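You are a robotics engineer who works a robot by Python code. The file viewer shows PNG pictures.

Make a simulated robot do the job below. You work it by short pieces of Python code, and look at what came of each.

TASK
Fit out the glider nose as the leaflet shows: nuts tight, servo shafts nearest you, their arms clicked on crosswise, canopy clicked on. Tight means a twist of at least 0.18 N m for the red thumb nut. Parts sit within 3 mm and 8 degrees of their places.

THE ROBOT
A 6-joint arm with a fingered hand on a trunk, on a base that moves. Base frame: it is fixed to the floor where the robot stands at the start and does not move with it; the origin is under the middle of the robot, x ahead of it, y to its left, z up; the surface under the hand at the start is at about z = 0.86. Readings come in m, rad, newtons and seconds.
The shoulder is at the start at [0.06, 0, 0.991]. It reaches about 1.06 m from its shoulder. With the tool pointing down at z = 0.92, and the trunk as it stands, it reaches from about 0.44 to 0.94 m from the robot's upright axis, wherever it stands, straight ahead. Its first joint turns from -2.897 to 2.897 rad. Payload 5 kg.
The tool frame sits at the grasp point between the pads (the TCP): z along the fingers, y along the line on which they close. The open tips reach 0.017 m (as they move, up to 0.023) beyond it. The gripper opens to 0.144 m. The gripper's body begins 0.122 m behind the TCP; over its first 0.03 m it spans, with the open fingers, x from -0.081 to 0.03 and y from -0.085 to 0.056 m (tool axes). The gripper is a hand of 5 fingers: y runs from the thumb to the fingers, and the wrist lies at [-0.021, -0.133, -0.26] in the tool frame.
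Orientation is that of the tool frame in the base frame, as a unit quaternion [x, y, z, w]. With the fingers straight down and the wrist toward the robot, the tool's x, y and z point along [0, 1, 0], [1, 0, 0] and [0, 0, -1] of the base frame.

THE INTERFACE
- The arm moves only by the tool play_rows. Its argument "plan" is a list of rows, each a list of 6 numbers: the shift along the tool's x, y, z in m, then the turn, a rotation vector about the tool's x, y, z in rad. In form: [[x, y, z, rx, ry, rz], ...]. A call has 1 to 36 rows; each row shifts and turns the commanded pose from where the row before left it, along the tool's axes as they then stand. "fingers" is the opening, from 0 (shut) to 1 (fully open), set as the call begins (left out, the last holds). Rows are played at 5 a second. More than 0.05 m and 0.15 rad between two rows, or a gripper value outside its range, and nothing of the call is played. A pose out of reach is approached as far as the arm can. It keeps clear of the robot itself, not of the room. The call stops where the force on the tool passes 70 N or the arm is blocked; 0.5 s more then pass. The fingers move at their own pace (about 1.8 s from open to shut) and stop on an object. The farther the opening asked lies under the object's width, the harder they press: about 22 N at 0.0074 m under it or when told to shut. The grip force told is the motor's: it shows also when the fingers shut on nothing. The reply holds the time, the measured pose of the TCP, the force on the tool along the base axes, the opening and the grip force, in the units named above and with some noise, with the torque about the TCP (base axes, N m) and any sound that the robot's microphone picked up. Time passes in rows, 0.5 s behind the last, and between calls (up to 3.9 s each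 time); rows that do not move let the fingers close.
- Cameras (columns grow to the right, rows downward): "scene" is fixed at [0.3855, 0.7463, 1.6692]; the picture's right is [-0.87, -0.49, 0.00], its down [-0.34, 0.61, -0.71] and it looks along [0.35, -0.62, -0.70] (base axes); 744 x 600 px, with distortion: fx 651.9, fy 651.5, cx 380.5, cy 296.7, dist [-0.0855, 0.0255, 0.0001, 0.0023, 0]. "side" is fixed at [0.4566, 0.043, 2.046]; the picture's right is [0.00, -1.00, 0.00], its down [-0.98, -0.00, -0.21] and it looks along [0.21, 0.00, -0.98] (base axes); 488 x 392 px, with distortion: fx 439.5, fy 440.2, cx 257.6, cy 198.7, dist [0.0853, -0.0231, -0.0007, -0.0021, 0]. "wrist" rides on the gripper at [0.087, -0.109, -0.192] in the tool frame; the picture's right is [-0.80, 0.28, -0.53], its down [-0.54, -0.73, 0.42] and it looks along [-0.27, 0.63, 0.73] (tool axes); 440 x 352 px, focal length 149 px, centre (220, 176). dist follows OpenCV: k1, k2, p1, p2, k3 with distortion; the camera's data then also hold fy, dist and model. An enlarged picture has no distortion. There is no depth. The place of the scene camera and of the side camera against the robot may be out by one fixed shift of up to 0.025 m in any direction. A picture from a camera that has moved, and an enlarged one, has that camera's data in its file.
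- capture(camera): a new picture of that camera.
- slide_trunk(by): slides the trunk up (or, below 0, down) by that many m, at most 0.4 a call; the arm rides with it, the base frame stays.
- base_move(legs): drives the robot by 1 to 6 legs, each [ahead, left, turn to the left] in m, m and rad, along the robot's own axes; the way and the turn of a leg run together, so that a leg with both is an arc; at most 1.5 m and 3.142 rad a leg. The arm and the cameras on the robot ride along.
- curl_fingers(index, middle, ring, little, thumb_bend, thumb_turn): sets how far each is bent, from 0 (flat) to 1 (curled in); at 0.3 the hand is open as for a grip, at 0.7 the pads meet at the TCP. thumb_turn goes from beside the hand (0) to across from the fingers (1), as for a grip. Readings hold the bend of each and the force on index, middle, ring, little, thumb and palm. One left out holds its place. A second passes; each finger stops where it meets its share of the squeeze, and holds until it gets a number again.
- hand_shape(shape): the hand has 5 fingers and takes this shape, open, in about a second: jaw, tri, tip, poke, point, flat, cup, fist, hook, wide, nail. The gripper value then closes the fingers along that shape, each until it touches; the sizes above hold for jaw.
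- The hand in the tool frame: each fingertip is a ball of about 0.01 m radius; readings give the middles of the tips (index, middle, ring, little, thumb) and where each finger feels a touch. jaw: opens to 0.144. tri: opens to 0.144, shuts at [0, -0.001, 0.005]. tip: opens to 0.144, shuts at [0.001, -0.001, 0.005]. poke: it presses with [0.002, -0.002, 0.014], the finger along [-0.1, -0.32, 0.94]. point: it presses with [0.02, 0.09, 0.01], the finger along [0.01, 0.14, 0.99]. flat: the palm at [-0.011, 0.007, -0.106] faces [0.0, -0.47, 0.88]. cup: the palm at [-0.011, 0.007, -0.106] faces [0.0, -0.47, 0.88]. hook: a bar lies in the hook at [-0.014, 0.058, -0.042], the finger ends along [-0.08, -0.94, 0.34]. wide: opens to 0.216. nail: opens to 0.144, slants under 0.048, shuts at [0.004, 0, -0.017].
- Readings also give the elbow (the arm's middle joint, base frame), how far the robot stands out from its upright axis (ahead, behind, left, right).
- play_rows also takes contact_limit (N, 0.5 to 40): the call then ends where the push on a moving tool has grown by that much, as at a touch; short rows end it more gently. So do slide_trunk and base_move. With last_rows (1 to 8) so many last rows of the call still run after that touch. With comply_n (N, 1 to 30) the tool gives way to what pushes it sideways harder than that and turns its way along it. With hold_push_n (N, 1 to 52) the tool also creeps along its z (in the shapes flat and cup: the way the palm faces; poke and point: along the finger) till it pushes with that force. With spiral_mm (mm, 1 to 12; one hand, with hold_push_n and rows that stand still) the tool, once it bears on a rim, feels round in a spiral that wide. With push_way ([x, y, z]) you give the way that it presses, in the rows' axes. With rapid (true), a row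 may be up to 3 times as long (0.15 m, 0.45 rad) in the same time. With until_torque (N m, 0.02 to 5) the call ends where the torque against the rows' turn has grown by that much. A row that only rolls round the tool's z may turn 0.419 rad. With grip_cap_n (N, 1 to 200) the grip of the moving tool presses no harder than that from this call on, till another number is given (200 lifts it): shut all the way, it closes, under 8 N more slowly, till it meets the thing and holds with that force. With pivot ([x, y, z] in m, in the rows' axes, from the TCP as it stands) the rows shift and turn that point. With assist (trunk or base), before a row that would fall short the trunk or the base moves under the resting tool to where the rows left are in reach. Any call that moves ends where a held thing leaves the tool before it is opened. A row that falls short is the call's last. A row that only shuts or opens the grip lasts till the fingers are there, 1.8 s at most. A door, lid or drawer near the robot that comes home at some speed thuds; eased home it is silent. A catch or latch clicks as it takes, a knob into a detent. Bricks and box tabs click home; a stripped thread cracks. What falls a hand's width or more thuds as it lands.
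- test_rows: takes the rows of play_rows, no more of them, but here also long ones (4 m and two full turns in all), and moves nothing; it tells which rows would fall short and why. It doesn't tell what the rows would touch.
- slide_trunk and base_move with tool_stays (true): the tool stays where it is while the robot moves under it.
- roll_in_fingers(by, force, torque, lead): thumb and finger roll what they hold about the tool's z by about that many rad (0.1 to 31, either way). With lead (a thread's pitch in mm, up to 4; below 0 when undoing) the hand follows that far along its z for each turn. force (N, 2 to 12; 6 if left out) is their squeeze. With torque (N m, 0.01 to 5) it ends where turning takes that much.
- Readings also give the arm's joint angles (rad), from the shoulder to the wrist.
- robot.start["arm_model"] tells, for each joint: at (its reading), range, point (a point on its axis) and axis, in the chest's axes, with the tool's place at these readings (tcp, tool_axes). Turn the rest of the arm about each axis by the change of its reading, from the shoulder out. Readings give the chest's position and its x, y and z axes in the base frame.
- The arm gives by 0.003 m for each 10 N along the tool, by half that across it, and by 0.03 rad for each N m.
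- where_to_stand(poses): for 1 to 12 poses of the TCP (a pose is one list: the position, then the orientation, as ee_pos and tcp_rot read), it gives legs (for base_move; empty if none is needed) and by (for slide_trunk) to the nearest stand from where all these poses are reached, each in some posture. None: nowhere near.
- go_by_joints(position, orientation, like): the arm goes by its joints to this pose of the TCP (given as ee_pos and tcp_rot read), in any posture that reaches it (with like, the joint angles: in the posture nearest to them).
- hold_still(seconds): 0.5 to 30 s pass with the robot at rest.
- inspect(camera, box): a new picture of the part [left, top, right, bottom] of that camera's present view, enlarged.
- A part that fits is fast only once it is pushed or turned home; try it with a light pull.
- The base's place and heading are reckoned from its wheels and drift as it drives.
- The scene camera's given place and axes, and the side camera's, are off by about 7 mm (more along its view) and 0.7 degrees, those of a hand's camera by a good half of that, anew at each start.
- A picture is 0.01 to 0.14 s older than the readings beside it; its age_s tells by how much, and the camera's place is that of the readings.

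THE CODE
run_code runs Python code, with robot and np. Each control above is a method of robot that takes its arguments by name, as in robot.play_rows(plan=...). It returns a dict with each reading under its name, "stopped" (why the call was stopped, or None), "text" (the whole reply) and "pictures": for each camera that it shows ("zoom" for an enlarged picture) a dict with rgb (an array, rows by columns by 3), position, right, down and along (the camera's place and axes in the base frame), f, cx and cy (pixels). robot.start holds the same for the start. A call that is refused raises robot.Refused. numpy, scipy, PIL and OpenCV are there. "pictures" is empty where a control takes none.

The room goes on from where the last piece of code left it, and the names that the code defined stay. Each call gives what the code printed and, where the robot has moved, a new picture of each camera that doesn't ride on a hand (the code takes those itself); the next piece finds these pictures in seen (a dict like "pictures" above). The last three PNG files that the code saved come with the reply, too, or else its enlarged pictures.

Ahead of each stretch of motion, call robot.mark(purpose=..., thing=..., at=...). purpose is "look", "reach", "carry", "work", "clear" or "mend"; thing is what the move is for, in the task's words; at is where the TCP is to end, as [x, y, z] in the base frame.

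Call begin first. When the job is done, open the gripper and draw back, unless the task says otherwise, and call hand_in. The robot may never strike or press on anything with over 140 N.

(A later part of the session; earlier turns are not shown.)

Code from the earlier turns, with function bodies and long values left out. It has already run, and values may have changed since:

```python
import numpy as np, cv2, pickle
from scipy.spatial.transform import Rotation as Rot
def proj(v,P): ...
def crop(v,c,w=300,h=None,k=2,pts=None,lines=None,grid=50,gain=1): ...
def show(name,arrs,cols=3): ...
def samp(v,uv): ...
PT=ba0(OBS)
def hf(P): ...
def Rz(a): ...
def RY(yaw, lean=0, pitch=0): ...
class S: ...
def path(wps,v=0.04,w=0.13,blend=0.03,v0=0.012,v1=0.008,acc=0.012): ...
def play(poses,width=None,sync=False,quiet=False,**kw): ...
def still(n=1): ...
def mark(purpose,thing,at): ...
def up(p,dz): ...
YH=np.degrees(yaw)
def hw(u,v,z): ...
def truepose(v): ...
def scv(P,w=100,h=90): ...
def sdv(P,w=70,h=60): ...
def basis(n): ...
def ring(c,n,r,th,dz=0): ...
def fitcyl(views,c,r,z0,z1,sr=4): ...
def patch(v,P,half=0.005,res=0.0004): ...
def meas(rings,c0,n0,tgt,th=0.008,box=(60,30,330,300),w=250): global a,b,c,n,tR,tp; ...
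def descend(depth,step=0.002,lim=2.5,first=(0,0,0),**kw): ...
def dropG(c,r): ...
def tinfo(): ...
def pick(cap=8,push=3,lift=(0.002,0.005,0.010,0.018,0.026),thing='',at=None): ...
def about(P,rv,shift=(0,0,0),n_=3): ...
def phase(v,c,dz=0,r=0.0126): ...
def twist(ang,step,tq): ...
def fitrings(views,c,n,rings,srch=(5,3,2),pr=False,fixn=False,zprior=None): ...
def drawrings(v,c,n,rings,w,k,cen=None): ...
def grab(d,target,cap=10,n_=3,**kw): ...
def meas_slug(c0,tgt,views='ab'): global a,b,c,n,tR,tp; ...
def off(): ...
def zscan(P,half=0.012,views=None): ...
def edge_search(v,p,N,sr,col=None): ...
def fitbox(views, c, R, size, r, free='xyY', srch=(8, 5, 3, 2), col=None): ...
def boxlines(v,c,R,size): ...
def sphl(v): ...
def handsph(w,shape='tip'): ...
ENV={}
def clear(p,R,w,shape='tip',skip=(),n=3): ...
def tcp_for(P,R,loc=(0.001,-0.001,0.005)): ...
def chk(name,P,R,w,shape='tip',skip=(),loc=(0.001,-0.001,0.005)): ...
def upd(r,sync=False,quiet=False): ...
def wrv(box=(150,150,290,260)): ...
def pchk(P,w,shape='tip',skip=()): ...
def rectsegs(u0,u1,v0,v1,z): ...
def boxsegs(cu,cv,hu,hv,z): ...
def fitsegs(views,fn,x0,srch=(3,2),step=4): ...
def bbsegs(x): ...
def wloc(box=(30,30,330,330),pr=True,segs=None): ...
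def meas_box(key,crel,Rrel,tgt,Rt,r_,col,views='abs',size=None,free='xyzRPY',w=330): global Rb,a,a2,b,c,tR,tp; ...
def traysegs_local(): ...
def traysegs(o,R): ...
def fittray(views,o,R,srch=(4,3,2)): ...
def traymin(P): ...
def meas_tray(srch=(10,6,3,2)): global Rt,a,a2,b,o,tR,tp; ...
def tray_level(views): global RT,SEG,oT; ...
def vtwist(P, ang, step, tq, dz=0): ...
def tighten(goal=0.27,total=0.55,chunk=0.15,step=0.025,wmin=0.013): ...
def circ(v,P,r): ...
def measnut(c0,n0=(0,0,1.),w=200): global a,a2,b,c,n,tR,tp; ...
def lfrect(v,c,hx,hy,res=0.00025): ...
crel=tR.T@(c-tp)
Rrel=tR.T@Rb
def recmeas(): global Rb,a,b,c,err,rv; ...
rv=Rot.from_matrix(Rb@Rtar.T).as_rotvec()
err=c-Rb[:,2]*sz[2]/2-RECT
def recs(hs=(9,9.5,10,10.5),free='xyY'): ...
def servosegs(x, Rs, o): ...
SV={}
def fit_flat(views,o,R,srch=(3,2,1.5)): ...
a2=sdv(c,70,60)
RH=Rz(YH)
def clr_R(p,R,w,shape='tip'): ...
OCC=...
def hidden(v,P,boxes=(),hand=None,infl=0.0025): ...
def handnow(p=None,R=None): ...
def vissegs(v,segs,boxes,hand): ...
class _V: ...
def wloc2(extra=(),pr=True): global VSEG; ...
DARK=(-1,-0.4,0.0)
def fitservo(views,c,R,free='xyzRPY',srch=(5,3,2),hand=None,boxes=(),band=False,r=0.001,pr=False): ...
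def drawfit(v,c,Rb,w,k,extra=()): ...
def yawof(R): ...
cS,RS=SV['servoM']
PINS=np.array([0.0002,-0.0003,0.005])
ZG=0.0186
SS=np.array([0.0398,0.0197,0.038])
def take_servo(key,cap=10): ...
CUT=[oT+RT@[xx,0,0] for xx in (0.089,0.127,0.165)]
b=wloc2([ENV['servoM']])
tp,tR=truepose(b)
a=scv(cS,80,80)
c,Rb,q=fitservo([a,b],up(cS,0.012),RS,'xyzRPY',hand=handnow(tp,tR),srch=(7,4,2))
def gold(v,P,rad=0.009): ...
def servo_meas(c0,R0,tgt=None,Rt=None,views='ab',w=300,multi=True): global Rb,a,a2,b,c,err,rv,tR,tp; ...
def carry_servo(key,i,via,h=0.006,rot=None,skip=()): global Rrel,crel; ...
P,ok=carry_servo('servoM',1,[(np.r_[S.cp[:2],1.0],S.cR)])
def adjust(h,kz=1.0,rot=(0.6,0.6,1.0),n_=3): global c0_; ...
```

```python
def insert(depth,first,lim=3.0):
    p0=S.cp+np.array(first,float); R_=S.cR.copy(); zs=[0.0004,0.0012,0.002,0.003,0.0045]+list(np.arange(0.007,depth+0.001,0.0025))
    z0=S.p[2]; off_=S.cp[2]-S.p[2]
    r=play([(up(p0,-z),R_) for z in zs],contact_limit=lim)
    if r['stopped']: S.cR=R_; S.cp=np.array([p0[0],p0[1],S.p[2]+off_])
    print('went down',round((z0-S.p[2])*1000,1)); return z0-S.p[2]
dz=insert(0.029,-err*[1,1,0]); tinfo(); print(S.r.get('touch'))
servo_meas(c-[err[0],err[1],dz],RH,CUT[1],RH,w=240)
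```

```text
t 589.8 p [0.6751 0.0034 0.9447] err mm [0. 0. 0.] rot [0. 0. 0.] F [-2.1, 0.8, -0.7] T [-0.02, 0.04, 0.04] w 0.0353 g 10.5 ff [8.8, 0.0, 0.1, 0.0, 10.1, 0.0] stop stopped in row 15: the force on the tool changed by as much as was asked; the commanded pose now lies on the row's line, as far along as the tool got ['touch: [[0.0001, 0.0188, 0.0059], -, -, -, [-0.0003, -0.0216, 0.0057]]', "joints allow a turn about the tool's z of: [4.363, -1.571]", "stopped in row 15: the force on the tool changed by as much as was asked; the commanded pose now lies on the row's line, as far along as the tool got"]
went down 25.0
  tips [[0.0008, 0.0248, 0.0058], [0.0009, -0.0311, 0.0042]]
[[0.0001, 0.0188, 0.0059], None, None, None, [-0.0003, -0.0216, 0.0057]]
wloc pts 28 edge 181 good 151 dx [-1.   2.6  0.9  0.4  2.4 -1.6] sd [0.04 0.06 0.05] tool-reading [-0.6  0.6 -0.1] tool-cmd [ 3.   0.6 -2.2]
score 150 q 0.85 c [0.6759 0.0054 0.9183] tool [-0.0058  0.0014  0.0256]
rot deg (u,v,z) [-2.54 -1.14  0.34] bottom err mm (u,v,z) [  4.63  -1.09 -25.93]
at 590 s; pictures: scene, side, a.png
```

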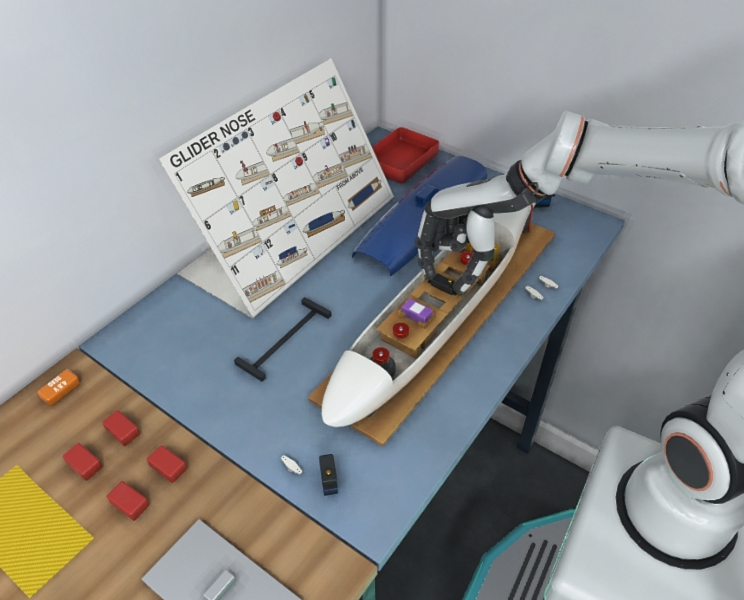

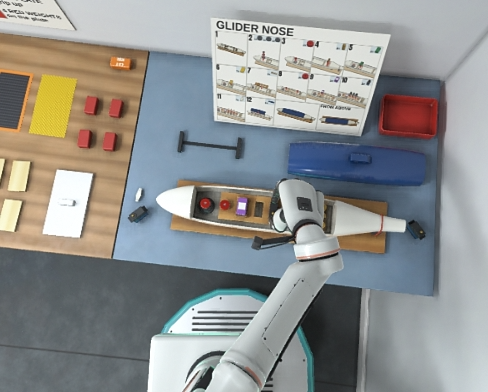

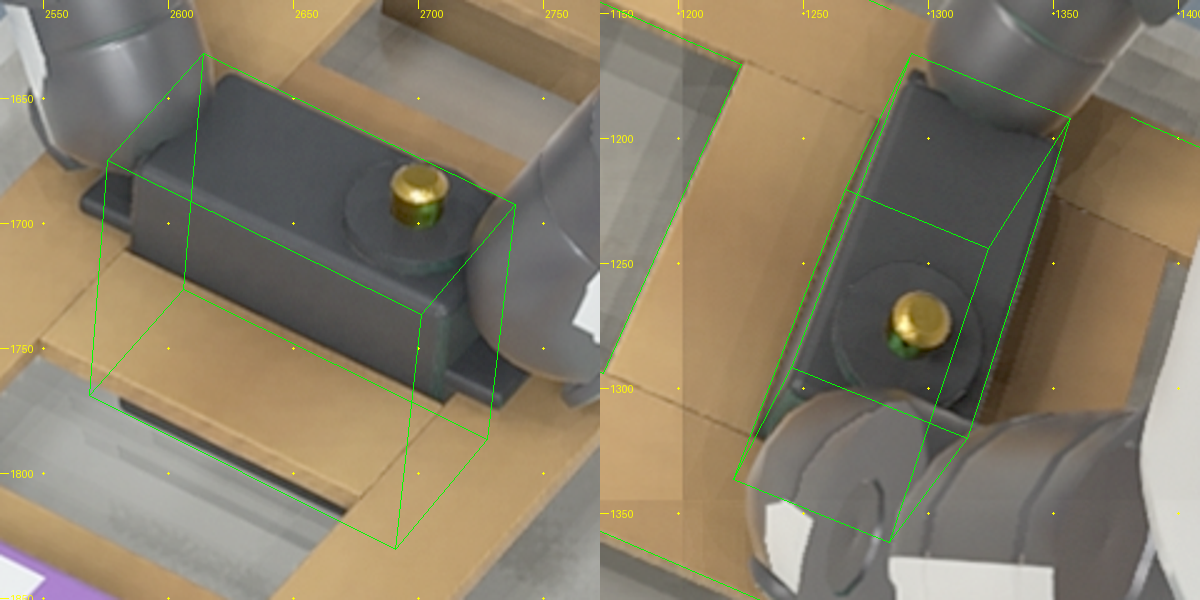

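```python
mark('clear','servo in the middle cutout',up(S.p,0.04))
r=play([(S.cp+RH@[-0.0008,0,-0.0012],S.cR)]); r=play(still(1),width=0.048,grip_cap_n=200); tinfo()
def seated(i): return (up(CUT[i],-0.0252+0.019),RH,np.array([0.040,0.020,0.038]))
OCC['sv1']=(up(CUT[1],0.0065),RH,np.array([0.054,0.020,0.014])); ENV['sv1']=(up(CUT[1],0.009),RH,np.array([0.04,0.020,0.019]))
cS,RS=SV['servoL']; Rg=RY(yawof(RS),15)
CO=np.array([-0.0025,0.0012,0.002])
pg=tcp_for(up(cS,ZG),Rg,PINS)+CO
mark('reach','servo on the left',pg)
P=path([(up(S.cp,0.045),S.cR),(np.array([0.665,0.2,1.01]),RY(-30,15)),(np.r_[pg[:2],0.985],Rg),(up(pg,0.028),Rg)],v0=0.008); ok=pchk(P,0.049,skip=('servoL','sv1'))
if ok: r=play(P); tinfo()
b=wloc2([ENV['servoL']]); tp,tR=truepose(b); a=scv(cS,80,80)
c,Rb,q=fitservo([a,b],cS,RS,'xyY',hand=handnow(tp,tR)); print(c-cS,np.degrees(Rot.from_matrix(Rb@RS.T).as_rotvec()),q)
at_=scv(CUT[1],80,70); st_=sdv(CUT[1]); 
show('a.png',[drawfit(a,c,Rb,360,1.3),drawfit(b,c,Rb,360,1.3),crop(at_,proj(at_,CUT[1]),260,k=1.8,gain=1.5,lines=boxlines(at_,*seated(1)))],3)
```

```text
t 590.1 p [0.6746 0.0032 0.9445] err mm [ 3.9 -0.3 -1.1] rot [3. 6. 6.] F [0.9, -0.6, 2.9] T [0.0, -0.02, -0.01] w 0.0353 g 9.4 ff [11.4, 0.1, 0.0, 0.1, 11.1, 0.0] stop None ['touch: [[-0.0013, 0.0205, 0.0076], -, -, -, [-0.0006, -0.0234, 0.0069]]', "joints allow a turn about the tool's z of: [0.349, -1.571]"]
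t 591.6 p [0.6729 0.0027 0.9442] err mm [ 2.2 -0.8 -1.4] rot [5. 7. 6.] F [-0.3, -0.7, 0.0] T [-0.01, 0.01, -0.01] w 0.0516 g 0.0 ff [0.0, 0.0, 0.0, 0.0, 0.0, 0.0] stop None ['mean force: [0.16, -0.04, 2.02]', "joints allow a turn about the tool's z of: [0.349, -1.571]"]
  tips [[-0.0002, 0.0356, 0.0053], [0.0, -0.0365, 0.0038]]
rows 15 clear ((16, 'hull', 12), 0) every row is in reach
t 595.2 p [0.6676 0.3692 0.9281] err mm [ 1.8  0.5 -2.8] rot [2. 0. 4.] F [-0.5, 0.1, 1.2] T [-0.02, 0.0, 0.01] w 0.0507 g 0.0 ff [0.0, 0.1, 0.0, 0.1, 0.0, 0.0] stop None ["joints allow a turn about the tool's z of: [2.618, -1.047]"]
  tips [[-0.0001, 0.0354, 0.0056], [0.0001, -0.0354, 0.0037]]
wloc pts 27 edge 69 good 49 dx [-0.3  1.2  2.9 -0.3 -0.3 -1.5] sd [0.13 0.09 0.29] tool-reading [0.8 1.7 0.1] tool-cmd [ 2.6  2.2 -2.7]
[-0.0002 -0.      0.    ] [0.    0.    0.197] 0.9354838709677419
at 595 s; pictures: scene, side, a.png
```

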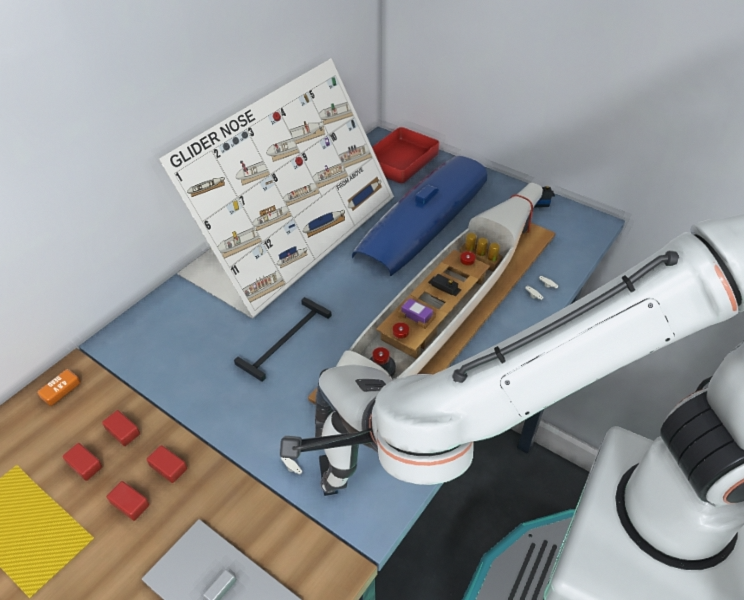

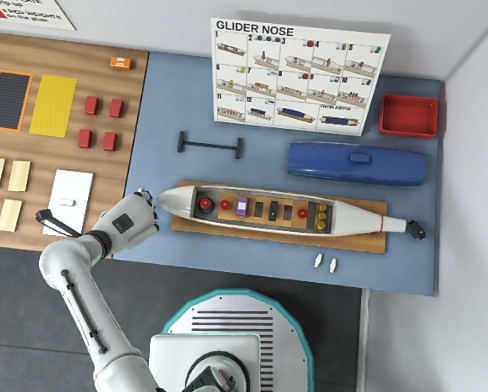

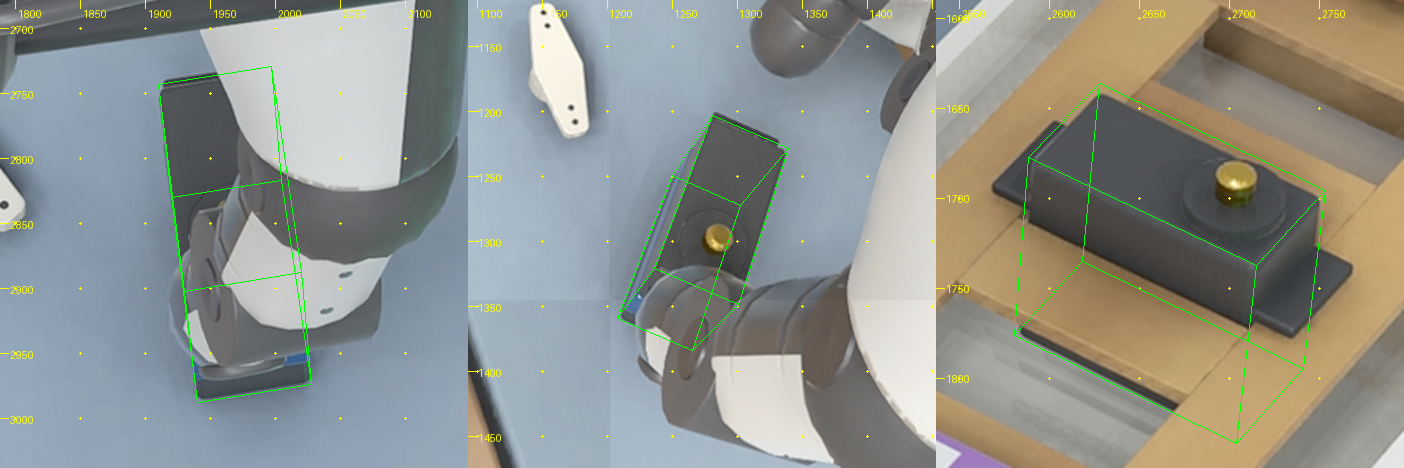

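```python
r=take_servo('servoL')
mark('carry','servo for the front cutout',up(CUT[0],0.018))
tp0=up(cS,ZG)-S.R@PINS; off0=S.cp-tp0
r=play([(up(S.cp,z),S.cR) for z in (0.002,0.006,0.012)]); tinfo(); print(r.get('touch'))
if r['grip_width']>0.03:
    tp=S.cp-off0; tR=S.R; Rb=RS; c=up(cS,0.012)+tR@[0,-0.0015,0]
    P,ok=carry_servo('servoL',0,[(np.r_[S.cp[:2]+[0,-0.005],1.02],S.cR),(np.array([0.668,0.19,1.03]),RY(-25,15))])
    print(P[-1][0])
```

```text
d [-0.0001 -0.0034 -0.0273]
t 596.3 p [0.6662 0.366  0.9023] err mm [ 0.4  0.7 -1.7] rot [3. 3. 4.] F [-0.2, 0.0, 0.4] T [0.01, 0.02, 0.01] w 0.0507 g 0.1 ff [0.0, 0.0, 0.0, 0.1, 0.0, 0.0] stop None ["joints allow a turn about the tool's z of: [2.618, -1.047]"]
  tips [[-0.0001, 0.0354, 0.0056], [0.0001, -0.0354, 0.0037]]
None
t 597.6 p [0.6659 0.3648 0.904 ] err mm [ 0.1 -0.5  0. ] rot [3. 3. 4.] F [-0.2, -0.6, 1.6] T [0.0, -0.02, 0.01] w 0.0359 g 10.0 ff [8.7, 0.1, 0.0, 0.1, 7.3, 0.0] stop None ['mean force: [0.17, -0.13, 0.76]', 'touch: [[0.0001, 0.021, 0.0082], -, -, -, [0.001, -0.0222, 0.0062]]', "joints allow a turn about the tool's z of: [2.618, -1.047]"]
  tips [[0.0007, 0.0264, 0.006], [0.0, -0.0296, 0.0039]]
[[0.0001, 0.021, 0.0082], None, None, None, [0.001, -0.0222, 0.0062]]
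t 598.7 p [0.6674 0.3664 0.9171] err mm [1.6 1.1 1.1] rot [3. 3. 4.] F [-0.7, -0.5, -0.6] T [0.03, -0.01, 0.01] w 0.0341 g 4.3 ff [5.0, 0.1, 0.1, 0.0, 4.5, 0.0] stop None ['touch: [[0.0006, 0.0202, 0.0064], -, -, -, [-0.0001, -0.0215, 0.006]]', "joints allow a turn about the tool's z of: [2.618, -1.047]"]
  tips [[0.0, 0.0272, 0.0063], [0.0, -0.0296, 0.0039]]
[[0.0006, 0.0202, 0.0064], None, None, None, [-0.0001, -0.0215, 0.006]]
rows 18 clear ((20, 'nose', 35), 0) every row is in reach
[(np.float64(-45.0), np.float64(232.0), np.float64(879.0)), (np.float64(-44.0), np.float64(232.0), np.float64(897.0)), (np.float64(-44.0), np.float64(230.0), np.float64(923.0)), (np.float64(-44.0), np.float64(229.0), np.float64(953.0)), (np.float64(-43.0), np.float64(217.0), np.float64(972.0)), (np.float64(-40.0), np.float64(190.0), np.float64(976.0)), (np.float64(-36.0), np.float64(160.0), np.float64(977.0)), (np.float64(-33.0), np.float64(131.0), np.float64(979.0)), (np.float64(-30.0), np.float64(101.0), np.float64(981.0)), (np.float64(-26.0), np.float64(72.0), np.float64(982.0)), (np.float64(-22.0), np.float64(42.0), np.float64(980.0)), (np.float64(-18.0), np.float64(13.0), np.float64(975.0)), (np.float64(-14.0), np.float64(-16.0), np.float64(969.0)), (np.float64(-10.0), np.float64(-45.0), np.float64(964.0)), (np.float64(-5.0), np.float64(-73.0), np.float64(958.0)), (np.float64(-3.0), np.float64(-87.0), np.float64(948.0)), (np.float64(-3.0), np.float64(-90.0), np.float64(936.0)), (np.float64(-3.0), np.float64(-90.0), np.float64(930.0))]
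[0.675  0.04   0.9768]
at 599 s; pictures: scene, side
```

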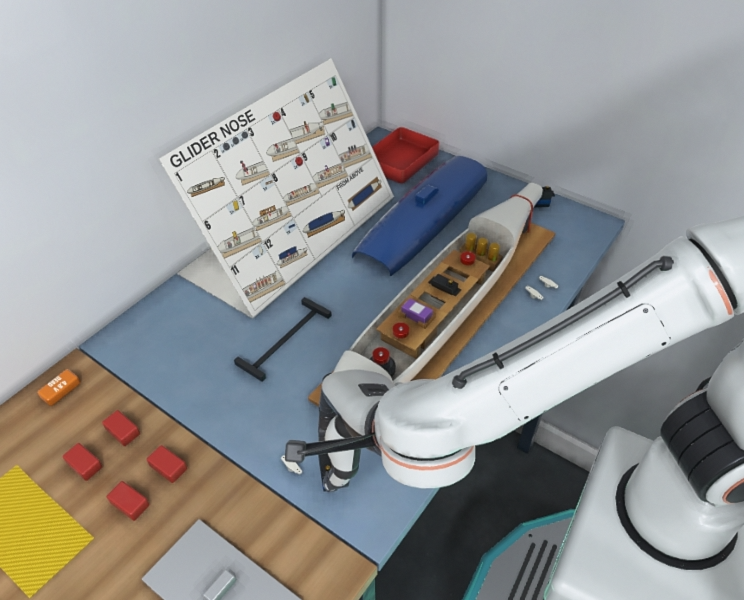

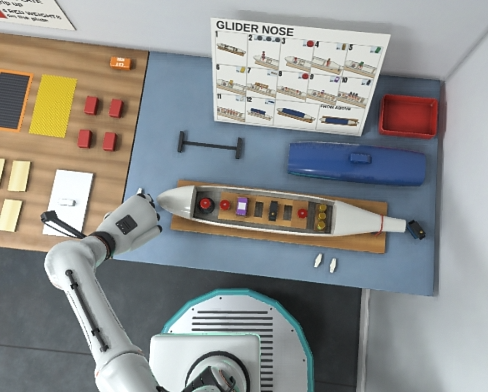

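```python
b=wloc2([(c,RS,np.array([0.058,0.024,0.042]))]); tp,tR=truepose(b); a=scv(c,80,80); a2=sdv(c); hd=handnow(tp,tR)
for dz in (0,-0.002,0.002):
    c_,Rb_,q=fitservo([a,b],tp+tR@[-0.0047,-0.0012,0.0255+dz],RS,'xyzRPY',hand=hd,srch=(6,4,2)); print(q,sum(len(e[1]) for e in fitservo.E),c_-cS,np.degrees(RS.T@Rot.from_matrix(Rb_@RS.T).as_rotvec()).round(1),'tool',tR.T@(c_-tp))
show('a.png',[drawfit(a,c_,Rb_,300,2),crop(b,proj(b,c_),300,k=2,gain=1.8)],2)
```

```text
wloc pts 25 edge 66 good 40 dx [-1.   1.3  2.3  2.7  2.  -2.4] sd [0.17 0.13 0.47] tool-reading [-0.   0.7 -1.3] tool-cmd [ 1.6  1.8 -0.1]
0.9631901840490797 160 [-0.0003  0.0008  0.0136] [-0.3  0.5  0.5] tool [-0.0037 -0.0007  0.0246]
0.9393939393939394 162 [-0.0003  0.0008  0.0135] [-0.5  0.7  0.3] tool [-0.0037 -0.0007  0.0247]
0.9693251533742331 160 [-0.0003  0.0007  0.0135] [-0.3  0.7  0.5] tool [-0.0038 -0.0006  0.0248]
at 599 s; pictures: a.png
```

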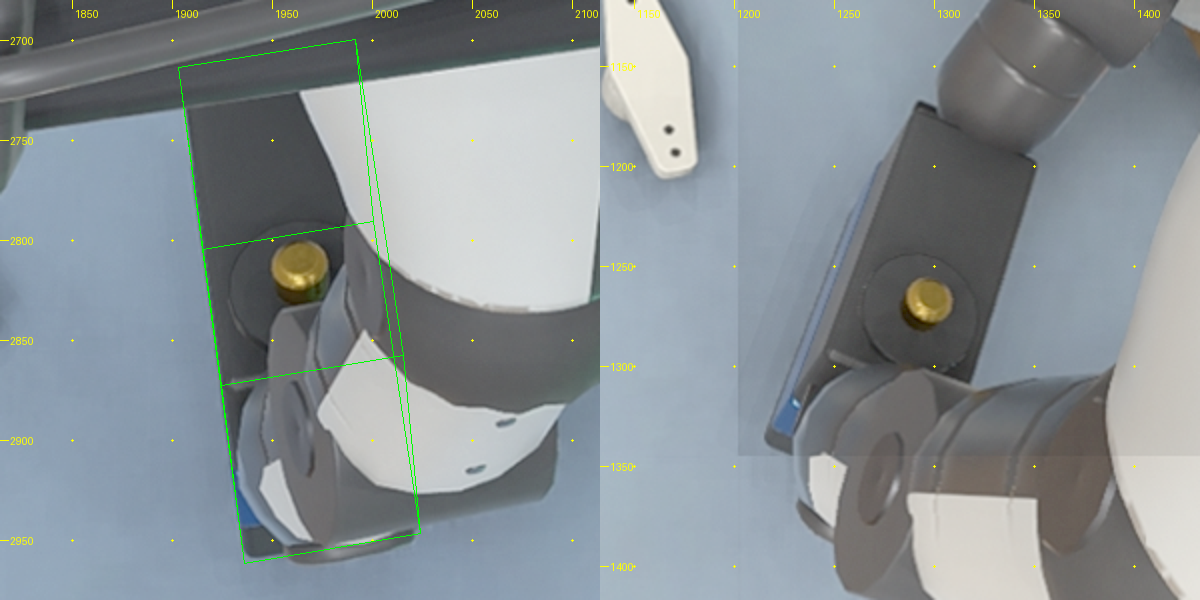

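```python
g0=gold(b,c_+Rb_@[-0.01,0,0.024]); r=robot.hold_still(seconds=2); upd(r); tinfo(); print(r.get('touch'))
b=wloc2([(c_,RS,np.array([0.058,0.024,0.042]))]); g1=gold(b,c_+Rb_@[-0.01,0,0.024]); print(g0,g1)
tp,tR=truepose(b); c,Rb,q=fitservo([scv(c_,80,80),b],c_,Rb_,'xyzRPY',hand=handnow(tp,tR)); print(tR.T@(c-tp))
if np.linalg.norm(g0-g1)<1.2:
    P,ok=carry_servo('servoL',0,[(np.r_[S.cp[:2]+[0,-0.005],1.02],S.cR),(np.array([0.668,0.19,1.03]),RY(-25,15)),(np.array([0.672,0.08,1.015]),None)])
    if ok:
        r=play(P); tinfo(); print(r.get('touch'))
        servo_meas(S.p+[0,0.001,-0.0005]+S.R@crel,RH,CUT[0],RH)
```

```text
t 600.7 p [0.6673 0.3663 0.9169] err mm [1.5 1.  0.9] rot [3. 3. 4.] F [0.3, 0.4, -0.7] T [0.0, 0.01, 0.03] w 0.0341 g 4.6 ff [5.1, 0.0, 0.0, 0.0, 4.4, 0.0] stop None ['mean force: [0.07, -0.2, -0.22]', 'touch: [[-0.0005, 0.0198, 0.0069], -, -, -, [-0.0003, -0.0217, 0.0056]]']
  tips [[0.0, 0.0272, 0.0063], [0.0, -0.0296, 0.0039]]
[[-0.0005, 0.0198, 0.0069], None, None, None, [-0.0003, -0.0217, 0.0056]]
wloc pts 26 edge 64 good 40 dx [-0.9  1.5  2.5  2.8  2.6 -2.5] sd [0.18 0.13 0.5 ] tool-reading [-0.   1.  -1.1] tool-cmd [ 1.5  2.1 -0.2]
[1297.1297 1266.7369] [1297.3935 1266.836 ]
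[-0.0036 -0.001   0.0242]
rows 18 clear ((20, 'nose', 35), 0) every row is in reach
[(np.float64(-44.0), np.float64(233.0), np.float64(882.0)), (np.float64(-44.0), np.float64(232.0), np.float64(899.0)), (np.float64(-44.0), np.float64(230.0), np.float64(925.0)), (np.float64(-44.0), np.float64(229.0), np.float64(955.0)), (np.float64(-42.0), np.float64(217.0), np.float64(975.0)), (np.float64(-39.0), np.float64(189.0), np.float64(978.0)), (np.float64(-36.0), np.float64(160.0), np.float64(980.0)), (np.float64(-33.0), np.float64(130.0), np.float64(981.0)), (np.float64(-29.0), np.float64(100.0), np.float64(983.0)), (np.float64(-26.0), np.float64(71.0), np.float64(985.0)), (np.float64(-22.0), np.float64(41.0), np.float64(983.0)), (np.float64(-18.0), np.float64(12.0), np.float64(979.0)), (np.float64(-14.0), np.float64(-18.0), np.float64(975.0)), (np.float64(-10.0), np.float64(-47.0), np.float64(970.0)), (np.float64(-5.0), np.float64(-75.0), np.float64(961.0)), (np.float64(-3.0), np.float64(-88.0), np.float64(949.0)), (np.float64(-2.0), np.float64(-90.0), np.float64(936.0)), (np.float64(-2.0), np.float64(-90.0), np.float64(930.0))]
t 604.8 p [0.6768 0.0373 0.9724] err mm [ 1.6 -1.8 -2.4] rot [-3.  5. -3.] F [-0.2, -0.8, -0.4] T [-0.01, 0.01, -0.01] w 0.0341 g 4.7 ff [4.8, 0.0, 0.0, 0.0, 4.4, 0.0] stop None ['touch: [[-0.0004, 0.0206, 0.0076], -, -, -, [-0.0008, -0.0202, 0.0068]]', "joints allow a turn about the tool's z of: [4.363, -1.571]"]
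  tips [[0.0, 0.0279, 0.0061], [0.0, -0.0294, 0.0033]]
[[-0.0004, 0.0206, 0.0076], None, None, None, [-0.0008, -0.0202, 0.0068]]
wloc pts 33 edge 95 good 87 dx [ 1.3  0.1  0.8  0.9  1.4 -0.5] sd [0.06 0.08 0.05] tool-reading [ 0.   2.2 -0.2] tool-cmd [ 1.7  0.3 -2.6]
score 233 q 0.85 c [0.6772 0.0404 0.9453] tool [-0.006   0.0004  0.0262]
rot deg (u,v,z) [-0.88  0.68 -1.03] bottom err mm (u,v,z) [ 1.39 -3.66  1.04]
at 605 s; pictures: scene, side, a.png
```

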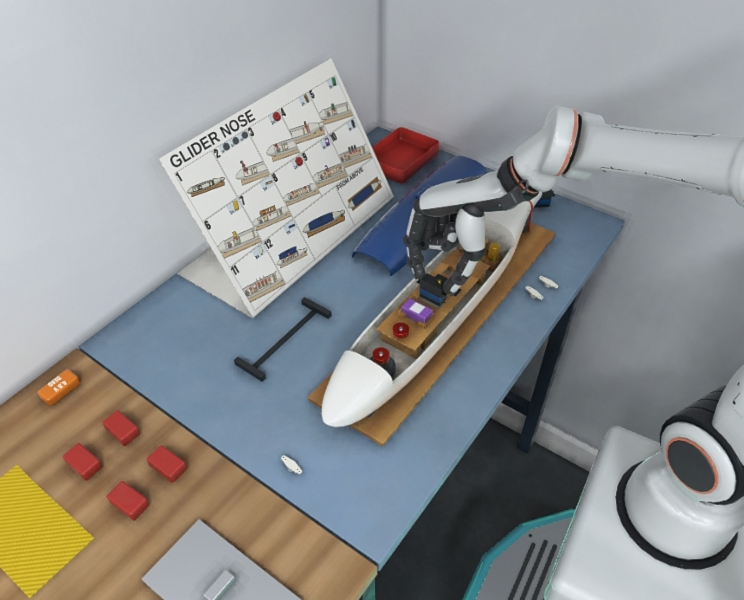

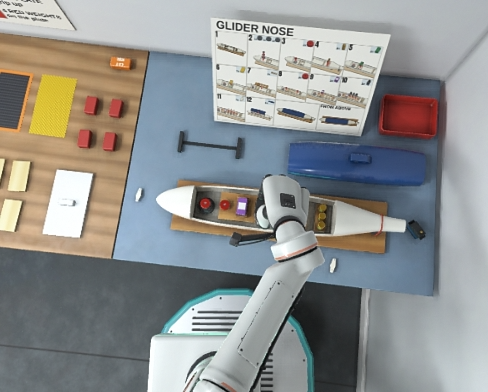

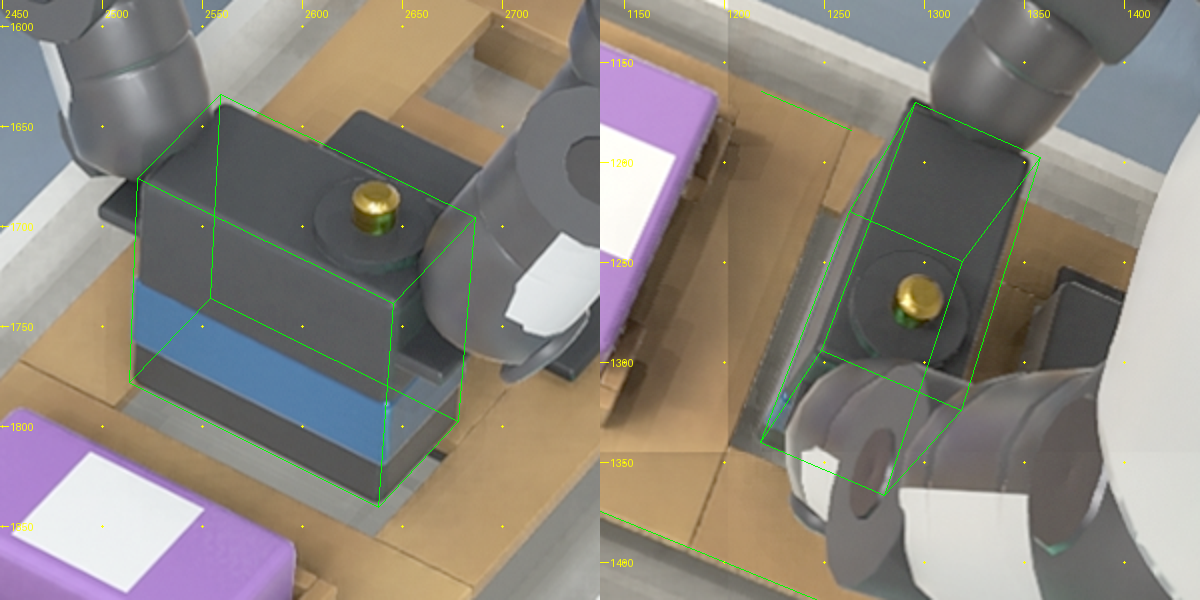

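```python
def servo_refit(tgt,Rt=None,ts=(-0.002,0,0.001,0.002,0.003,0.004),vs=None,w=260):
    global c,Rb,err,rv
    Rt=RH if Rt is None else Rt; vs=[a,b] if vs is None else vs
    hd=handnow(tp,tR); bx=list(OCC.values()); ray=(a.pos-c)/(a.pos-c)[2]; res=[]
    for t in ts:
        o=fitservo(vs,c+ray*t,Rb,'xyzRPY',hand=hd,boxes=bx,srch=(3,2,1.5)); n_=[sum(len(e[1]) for e in fitservo.E if e[0] is v) for v in vs]; sc=o[2]*sum(n_)
        e=o[0]-o[1][:,2]*0.019-tgt; print(t,round(sc),n_,round(o[2],2),np.degrees(Rt.T@Rot.from_matrix(o[1]@Rt.T).as_rotvec()).round(1),(Rt.T@e*1000).round(2),(tR.T@(o[0]-tp)*1000).round(1)); res.append((sc,o,fitservo.E))
    sc,(c,Rb,q),E=max(res,key=lambda x:x[0]); rv=Rot.from_matrix(Rb@Rt.T).as_rotvec(); err=c-Rb[:,2]*0.019-tgt
    show('a.png',[crop(v,proj(v,c),w,k=700/w,gain=1.6,lines=boxlines(v,c,Rb,SS),pts=[q_ for e in E if e[0] is v for q_ in e[2][::3]]) for v in vs],len(vs))
servo_refit(CUT[0])
```

```text
-0.002 228 [217, 39] 0.89 [-0.8  0.7 -1.1] [ 2.71 -6.16 -1.86] [-9.2  1.8 28.3]
0 223 [222, 51] 0.82 [-0.9  0.6 -1. ] [ 1.41 -3.68  1.03] [-6.1  0.4 26.2]
0.001 204 [220, 74] 0.69 [-2.3  0.4 -0.5] [ 1.22 -3.59  1.72] [-5.3  0.1 25.7]
0.002 223 [223, 40] 0.85 [-0.9  0.7 -1.1] [ 0.64 -2.26  2.66] [-4.3 -0.4 25. ]
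0.003 222 [222, 40] 0.85 [-0.9  0.7 -1. ] [ 0.65 -2.28  2.66] [-4.3 -0.4 25. ]
0.004 197 [198, 26] 0.88 [-1.1  0.9 -1.4] [-1.15  0.98  6.45] [-0.1 -2.2 22.2]
at 605 s; pictures: a.png
```

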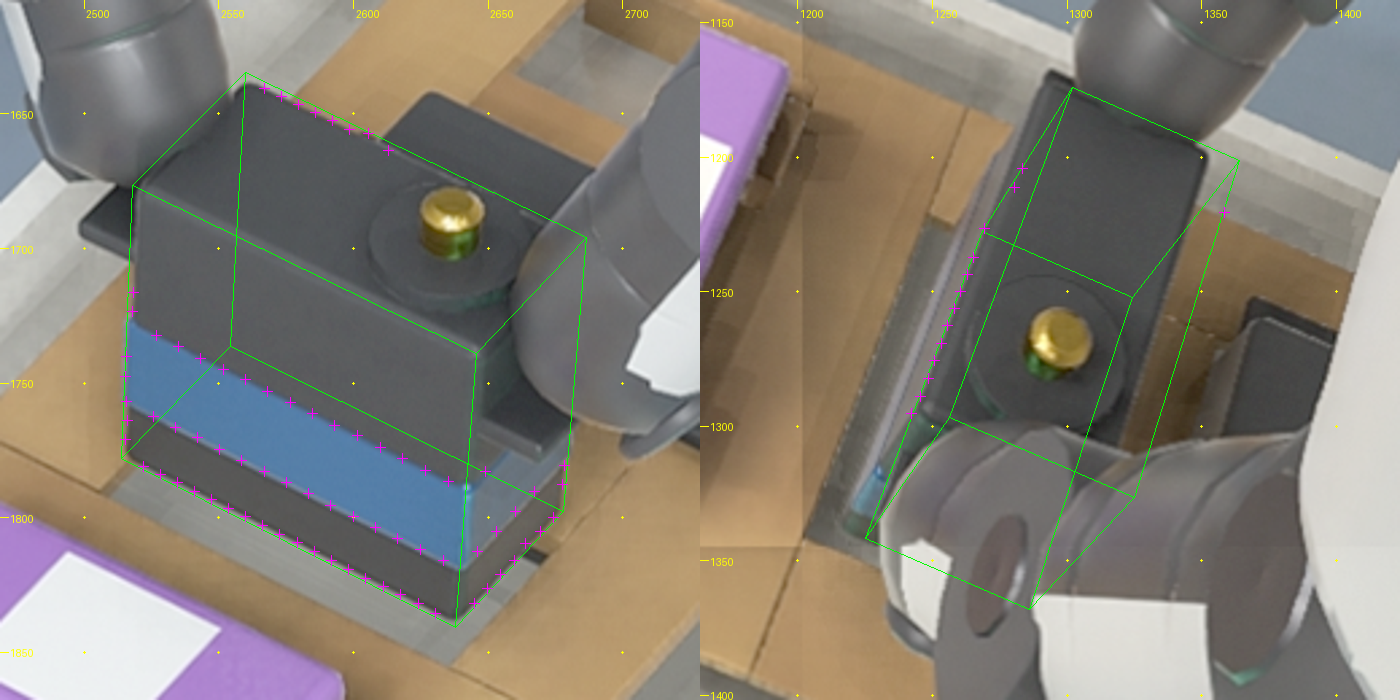

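```python
SHR=[(0.0030,-0.0008,-1),(0.0030,(-0.001,-0.0035),2)]
def shaft_depth(vs=None):
    # slide the fitted servo along the scene ray until its shaft matches the wrist picture
    global c
    ray=(a.pos-c)/(a.pos-c)[2]; sh=lambda t:c+ray*t+Rb@[-0.01,0,0.0232]
    g=gold(b,sh(0),0.012); ga=gold(a,sh(0),0.006); ts=np.arange(-0.008,0.008,0.0001); e=[np.linalg.norm(proj(b,sh(t))-g) for t in ts]; t=ts[int(np.argmin(e))]
    print('shaft: t',round(t*1000,1),'res px',np.round(proj(b,sh(t))-g,1),'scene',np.round(proj(a,sh(t))-ga,1)); c=c+ray*t
shaft_depth(); servo_refit(CUT[0],ts=(0,))
```

```text
shaft: t 3.9 res px [-0.5  1.3] scene [-1.4  2.9]
0 219 [222, 40] 0.84 [-0.9  0.7 -1.1] [ 0.62 -2.24  2.69] [-4.2 -0.4 24.9]
at 605 s; pictures: a.png
```

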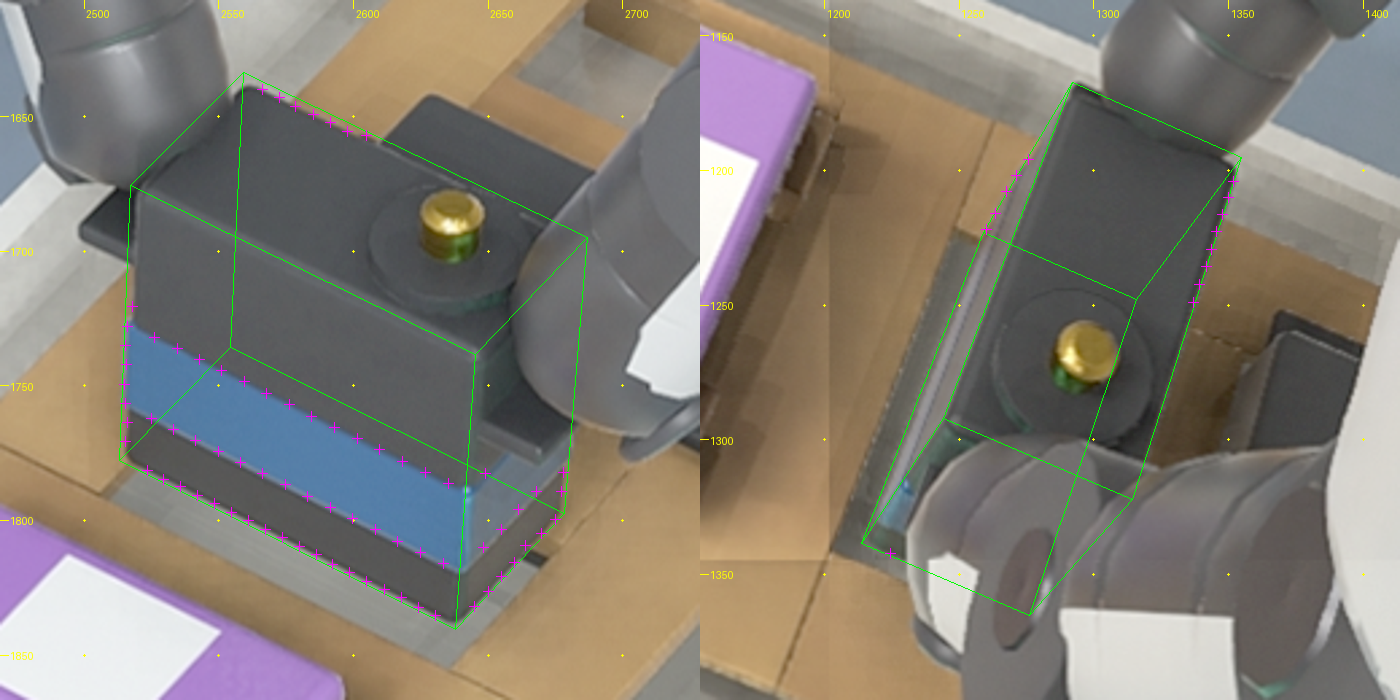

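```python
def servo_meas2(c0,R0,tgt,w=260):
    global a,b,c,Rb,tp,tR
    b=wloc2([(c0,R0,np.array([0.058,0.024,0.042]))]); tp,tR=truepose(b); a=scv(c0,80,80); hd=handnow(tp,tR); best=None
    for dv in ((0,0,0),(0.002,0,0),(-0.002,0,0),(0,0.002,0),(0,-0.002,0),(0,0.004,0),(0,-0.004,0)):
        o=fitservo([a],c0+dv,R0,'xyRPY',hand=hd,boxes=list(OCC.values()),srch=(7,4,2)); sc=o[2]*sum(len(e[1]) for e in fitservo.E)
        if best is None or sc>best[0]: best=(sc,o)
    c,Rb,q=best[1]; shaft_depth(); servo_refit(tgt,ts=(0,),w=w)
adjust(0.0013,rot=(0.3,0.3,1.0)); tinfo(); print(S.r.get('touch'))
servo_meas2(c0_,RH,CUT[0])
```

```text
t 605.9 p [0.6739 0.0398 0.9719] err mm [-0.8 -1.4 -1.5] rot [-3.  1.  3.] F [-0.7, 0.2, -0.5] T [-0.01, -0.01, 0.01] w 0.0343 g 4.7 ff [4.6, 0.0, 0.1, 0.0, 4.1, 0.1] stop None ['touch: [[-0.0004, 0.0198, 0.0072], -, -, -, [-0.0011, -0.0194, 0.0066]]', "joints allow a turn about the tool's z of: [4.363, -1.571]"]
  tips [[0.0, 0.0279, 0.0061], [0.0, -0.0294, 0.0033]]
[[-0.0004, 0.0198, 0.0072], None, None, None, [-0.0011, -0.0194, 0.0066]]
wloc pts 30 edge 100 good 81 dx [-0.8  0.6 -0.4  1.   1.6 -2. ] sd [0.06 0.08 0.06] tool-reading [ 2.4  0.9 -1. ] tool-cmd [ 1.7 -0.5 -2.4]
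shaft: t -0.7 res px [-0.2  0.5] scene [-2.3  3. ]
0 200 [210, 76] 0.7 [-2.4  0.7  1.3] [ 0.61 -2.27  0.29] [-5.3  0.1 25.9]
at 606 s; pictures: scene, side, a.png
```

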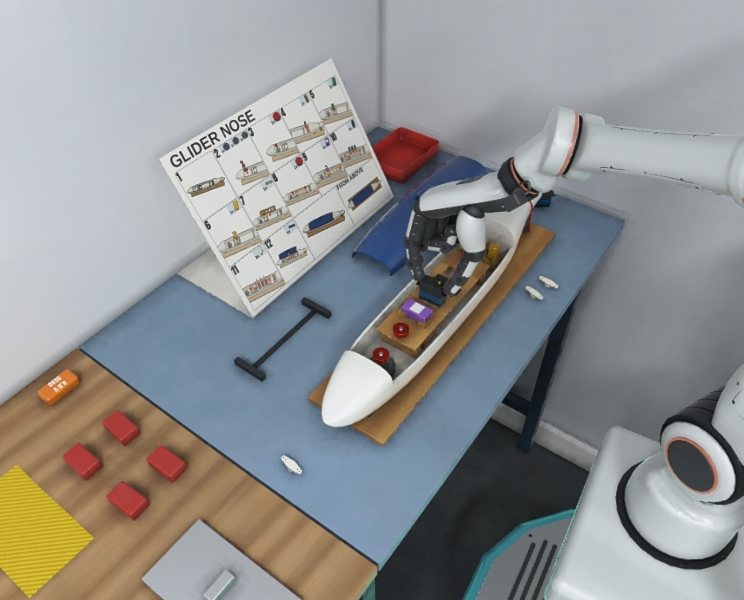

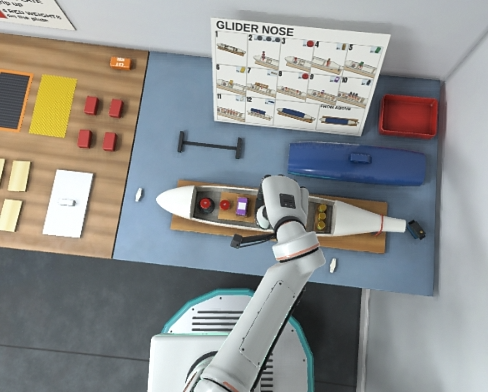

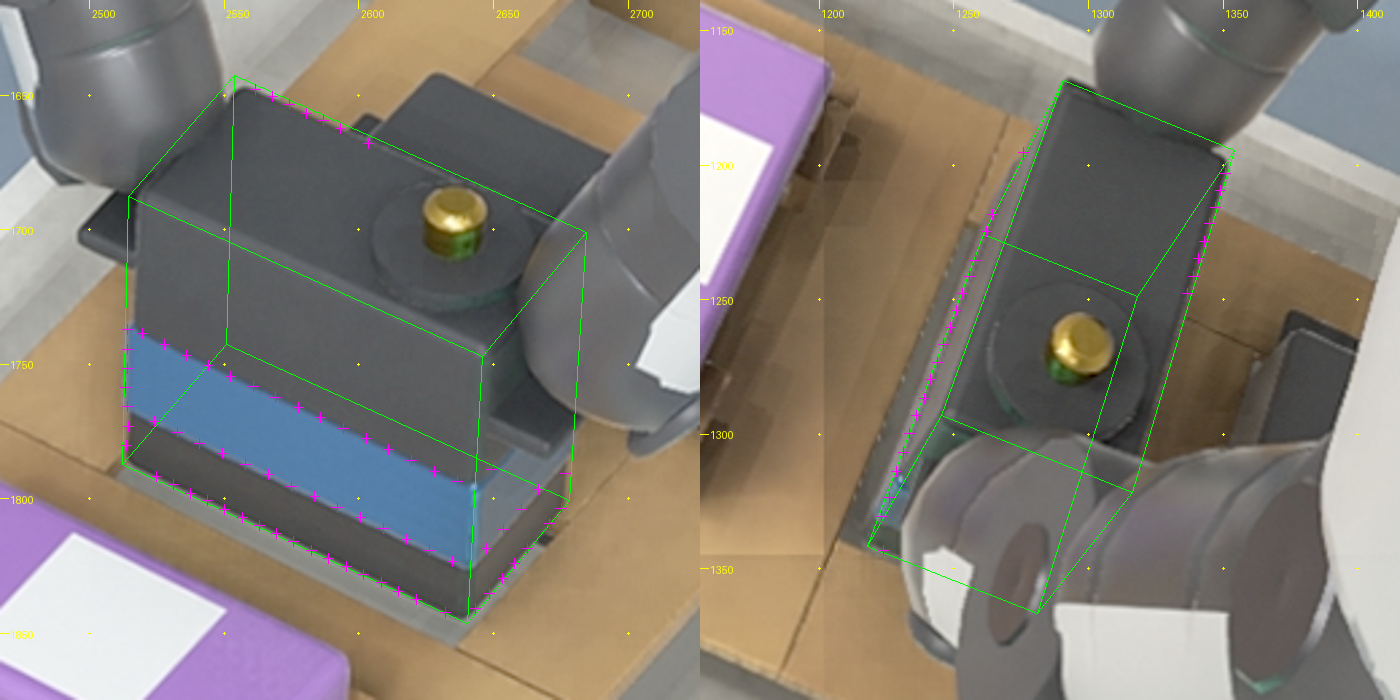

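```python
def servo_fit2(c0,R0,tgt,w=260,draw=True):
    global c,Rb,err,rv
    hd=handnow(tp,tR); bx=list(OCC.values()); c,Rb=c0,R0
    for it in range(2):
        c,Rb,q=fitservo([a],c,Rb,'xyRPY',hand=hd,boxes=bx,srch=(4,2,1.5))
        ray=(a.pos-c)/(a.pos-c)[2]
        # rear top edge in the wrist picture
        tt=np.linspace(-0.006,0.017,14); dv=Rb.T@(b.pos-c); ang=np.arctan2(dv[2]-0.018,dv[1]+0.009); nl=np.array([0,-np.sin(ang),np.cos(ang)])
        Pl=np.c_[tt,0*tt-(SS[1]/2-0.001),0*tt+0.018]+0.001*nl
        p=proj(b,c+Pl@Rb.T); T=p[-1]-p[0]; T/=np.linalg.norm(T); N=np.array([T[1],-T[0]]); N*=np.sign(N@(p[0]-proj(b,c+Rb@[-0.006,0,0.018])))
        qq,ok=edge_search(b,p,np.tile(N,(len(p),1)),6,DARK); d=np.median(((qq-p)@N)[ok]); k=((proj(b,c+ray*0.001+Pl@Rb.T)-p)@N).mean()
        c=c+ray*0.001*d/k
    rv=Rot.from_matrix(Rb@RH.T).as_rotvec(); err=c-Rb[:,2]*0.019-tgt
    print('q',round(q,2),'px/mm',round(k,2),ok.sum(),'rot',np.degrees(RH.T@rv).round(1),'err',(RH.T@err*1000).round(2),'tool',(tR.T@(c-tp)*1000).round(1))
    cut=[tgt+RH@[su*0.0203,sv*0.0103,0] for su,sv in ((1,1),(1,-1),(-1,-1),(-1,1),(1,1))]
    if draw: show('a.png',[crop(v,proj(v,c),w,k=700/w,gain=1.6,lines=boxlines(v,c,Rb,SS)+[proj(v,cut)]) for v in (a,b)],2)
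servo_fit2(up(CUT[0],0.0202)+RH@[0.0002,-0.001,0],RH,CUT[0])
```

```text
q 0.83 px/mm -2.53 14 rot [-1.2  1.1  0.6] err [ 0.04 -1.08  1.16] tool [-4.3 -0.3 25.2]
at 606 s; pictures: a.png
```

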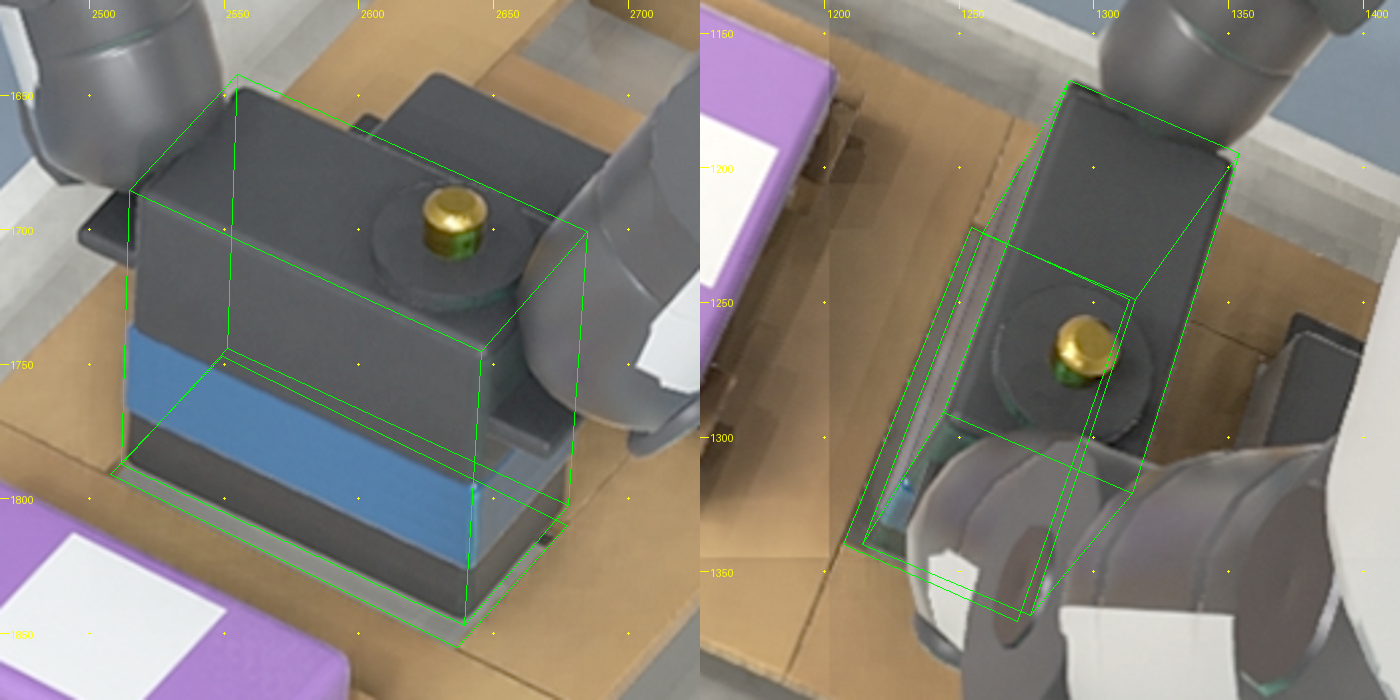

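```python
def remeas(c0,tgt):
    global a,b,tp,tR
    b=wloc2([(c0,RH,np.array([0.058,0.024,0.042]))],pr=False); tp,tR=truepose(b); a=scv(c0,80,80); servo_fit2(c0,Rb,tgt)
adjust(0.001,rot=(0,0,0.9),n_=2); remeas(c0_,CUT[0])
e=RH.T@err
if abs(e[0])<0.0006 and abs(e[1])<0.0005:
    dz=insert(0.030,-err*[1,1,0]); tinfo(); print(S.r.get('touch'))
    a=scv(CUT[0],80,70); b=wrv(); show('b.png',[crop(v,proj(v,up(CUT[0],0.008)),260,k=2.3,gain=1.5,lines=boxlines(v,*seated(0)) if v is a else None) for v in (a,b)],2)
```

```text
t 606.6 p [0.6766 0.0412 0.971 ] err mm [ 1.9 -1.1 -2.2] rot [-3.  3.  4.] F [-0.1, 0.2, -0.8] T [0.0, -0.03, -0.02] w 0.0343 g 5.1 ff [4.6, 0.1, 0.0, 0.1, 4.2, 0.0] stop None ['touch: [[0.0001, 0.0204, 0.0068], -, -, -, [-0.0008, -0.0198, 0.0063]]', "joints allow a turn about the tool's z of: [4.363, -1.571]"]
q 0.76 px/mm -2.52 14 rot [-1.   1.   0.5] err [0.24 0.11 1.  ] tool [-4.2 -0.4 25.2]
t 610.2 p [0.6772 0.0402 0.9452] err mm [0. 0. 0.] rot [0. 0. 0.] F [-0.3, 0.3, -0.6] T [0.0, 0.01, -0.01] w 0.0362 g 6.0 ff [6.0, 0.1, 0.0, 0.0, 5.6, 0.1] stop stopped in row 15: the force on the tool changed by as much as was asked; the commanded pose now lies on the row's line, as far along as the tool got ['touch: [[0.0001, 0.0204, 0.0066], -, -, -, [-0.0008, -0.0206, 0.005]]', "joints allow a turn about the tool's z of: [0.175, -1.571]", "stopped in row 15: the force on the tool changed by as much as was asked; the commanded pose now lies on the row's line, as far along as the tool got"]
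went down 25.8
  tips [[0.0001, 0.0275, 0.0064], [-0.0012, -0.0294, 0.0047]]
[[0.0001, 0.0204, 0.0066], None, None, None, [-0.0008, -0.0206, 0.005]]
at 610 s; pictures: scene, side, a.png, b.png
```

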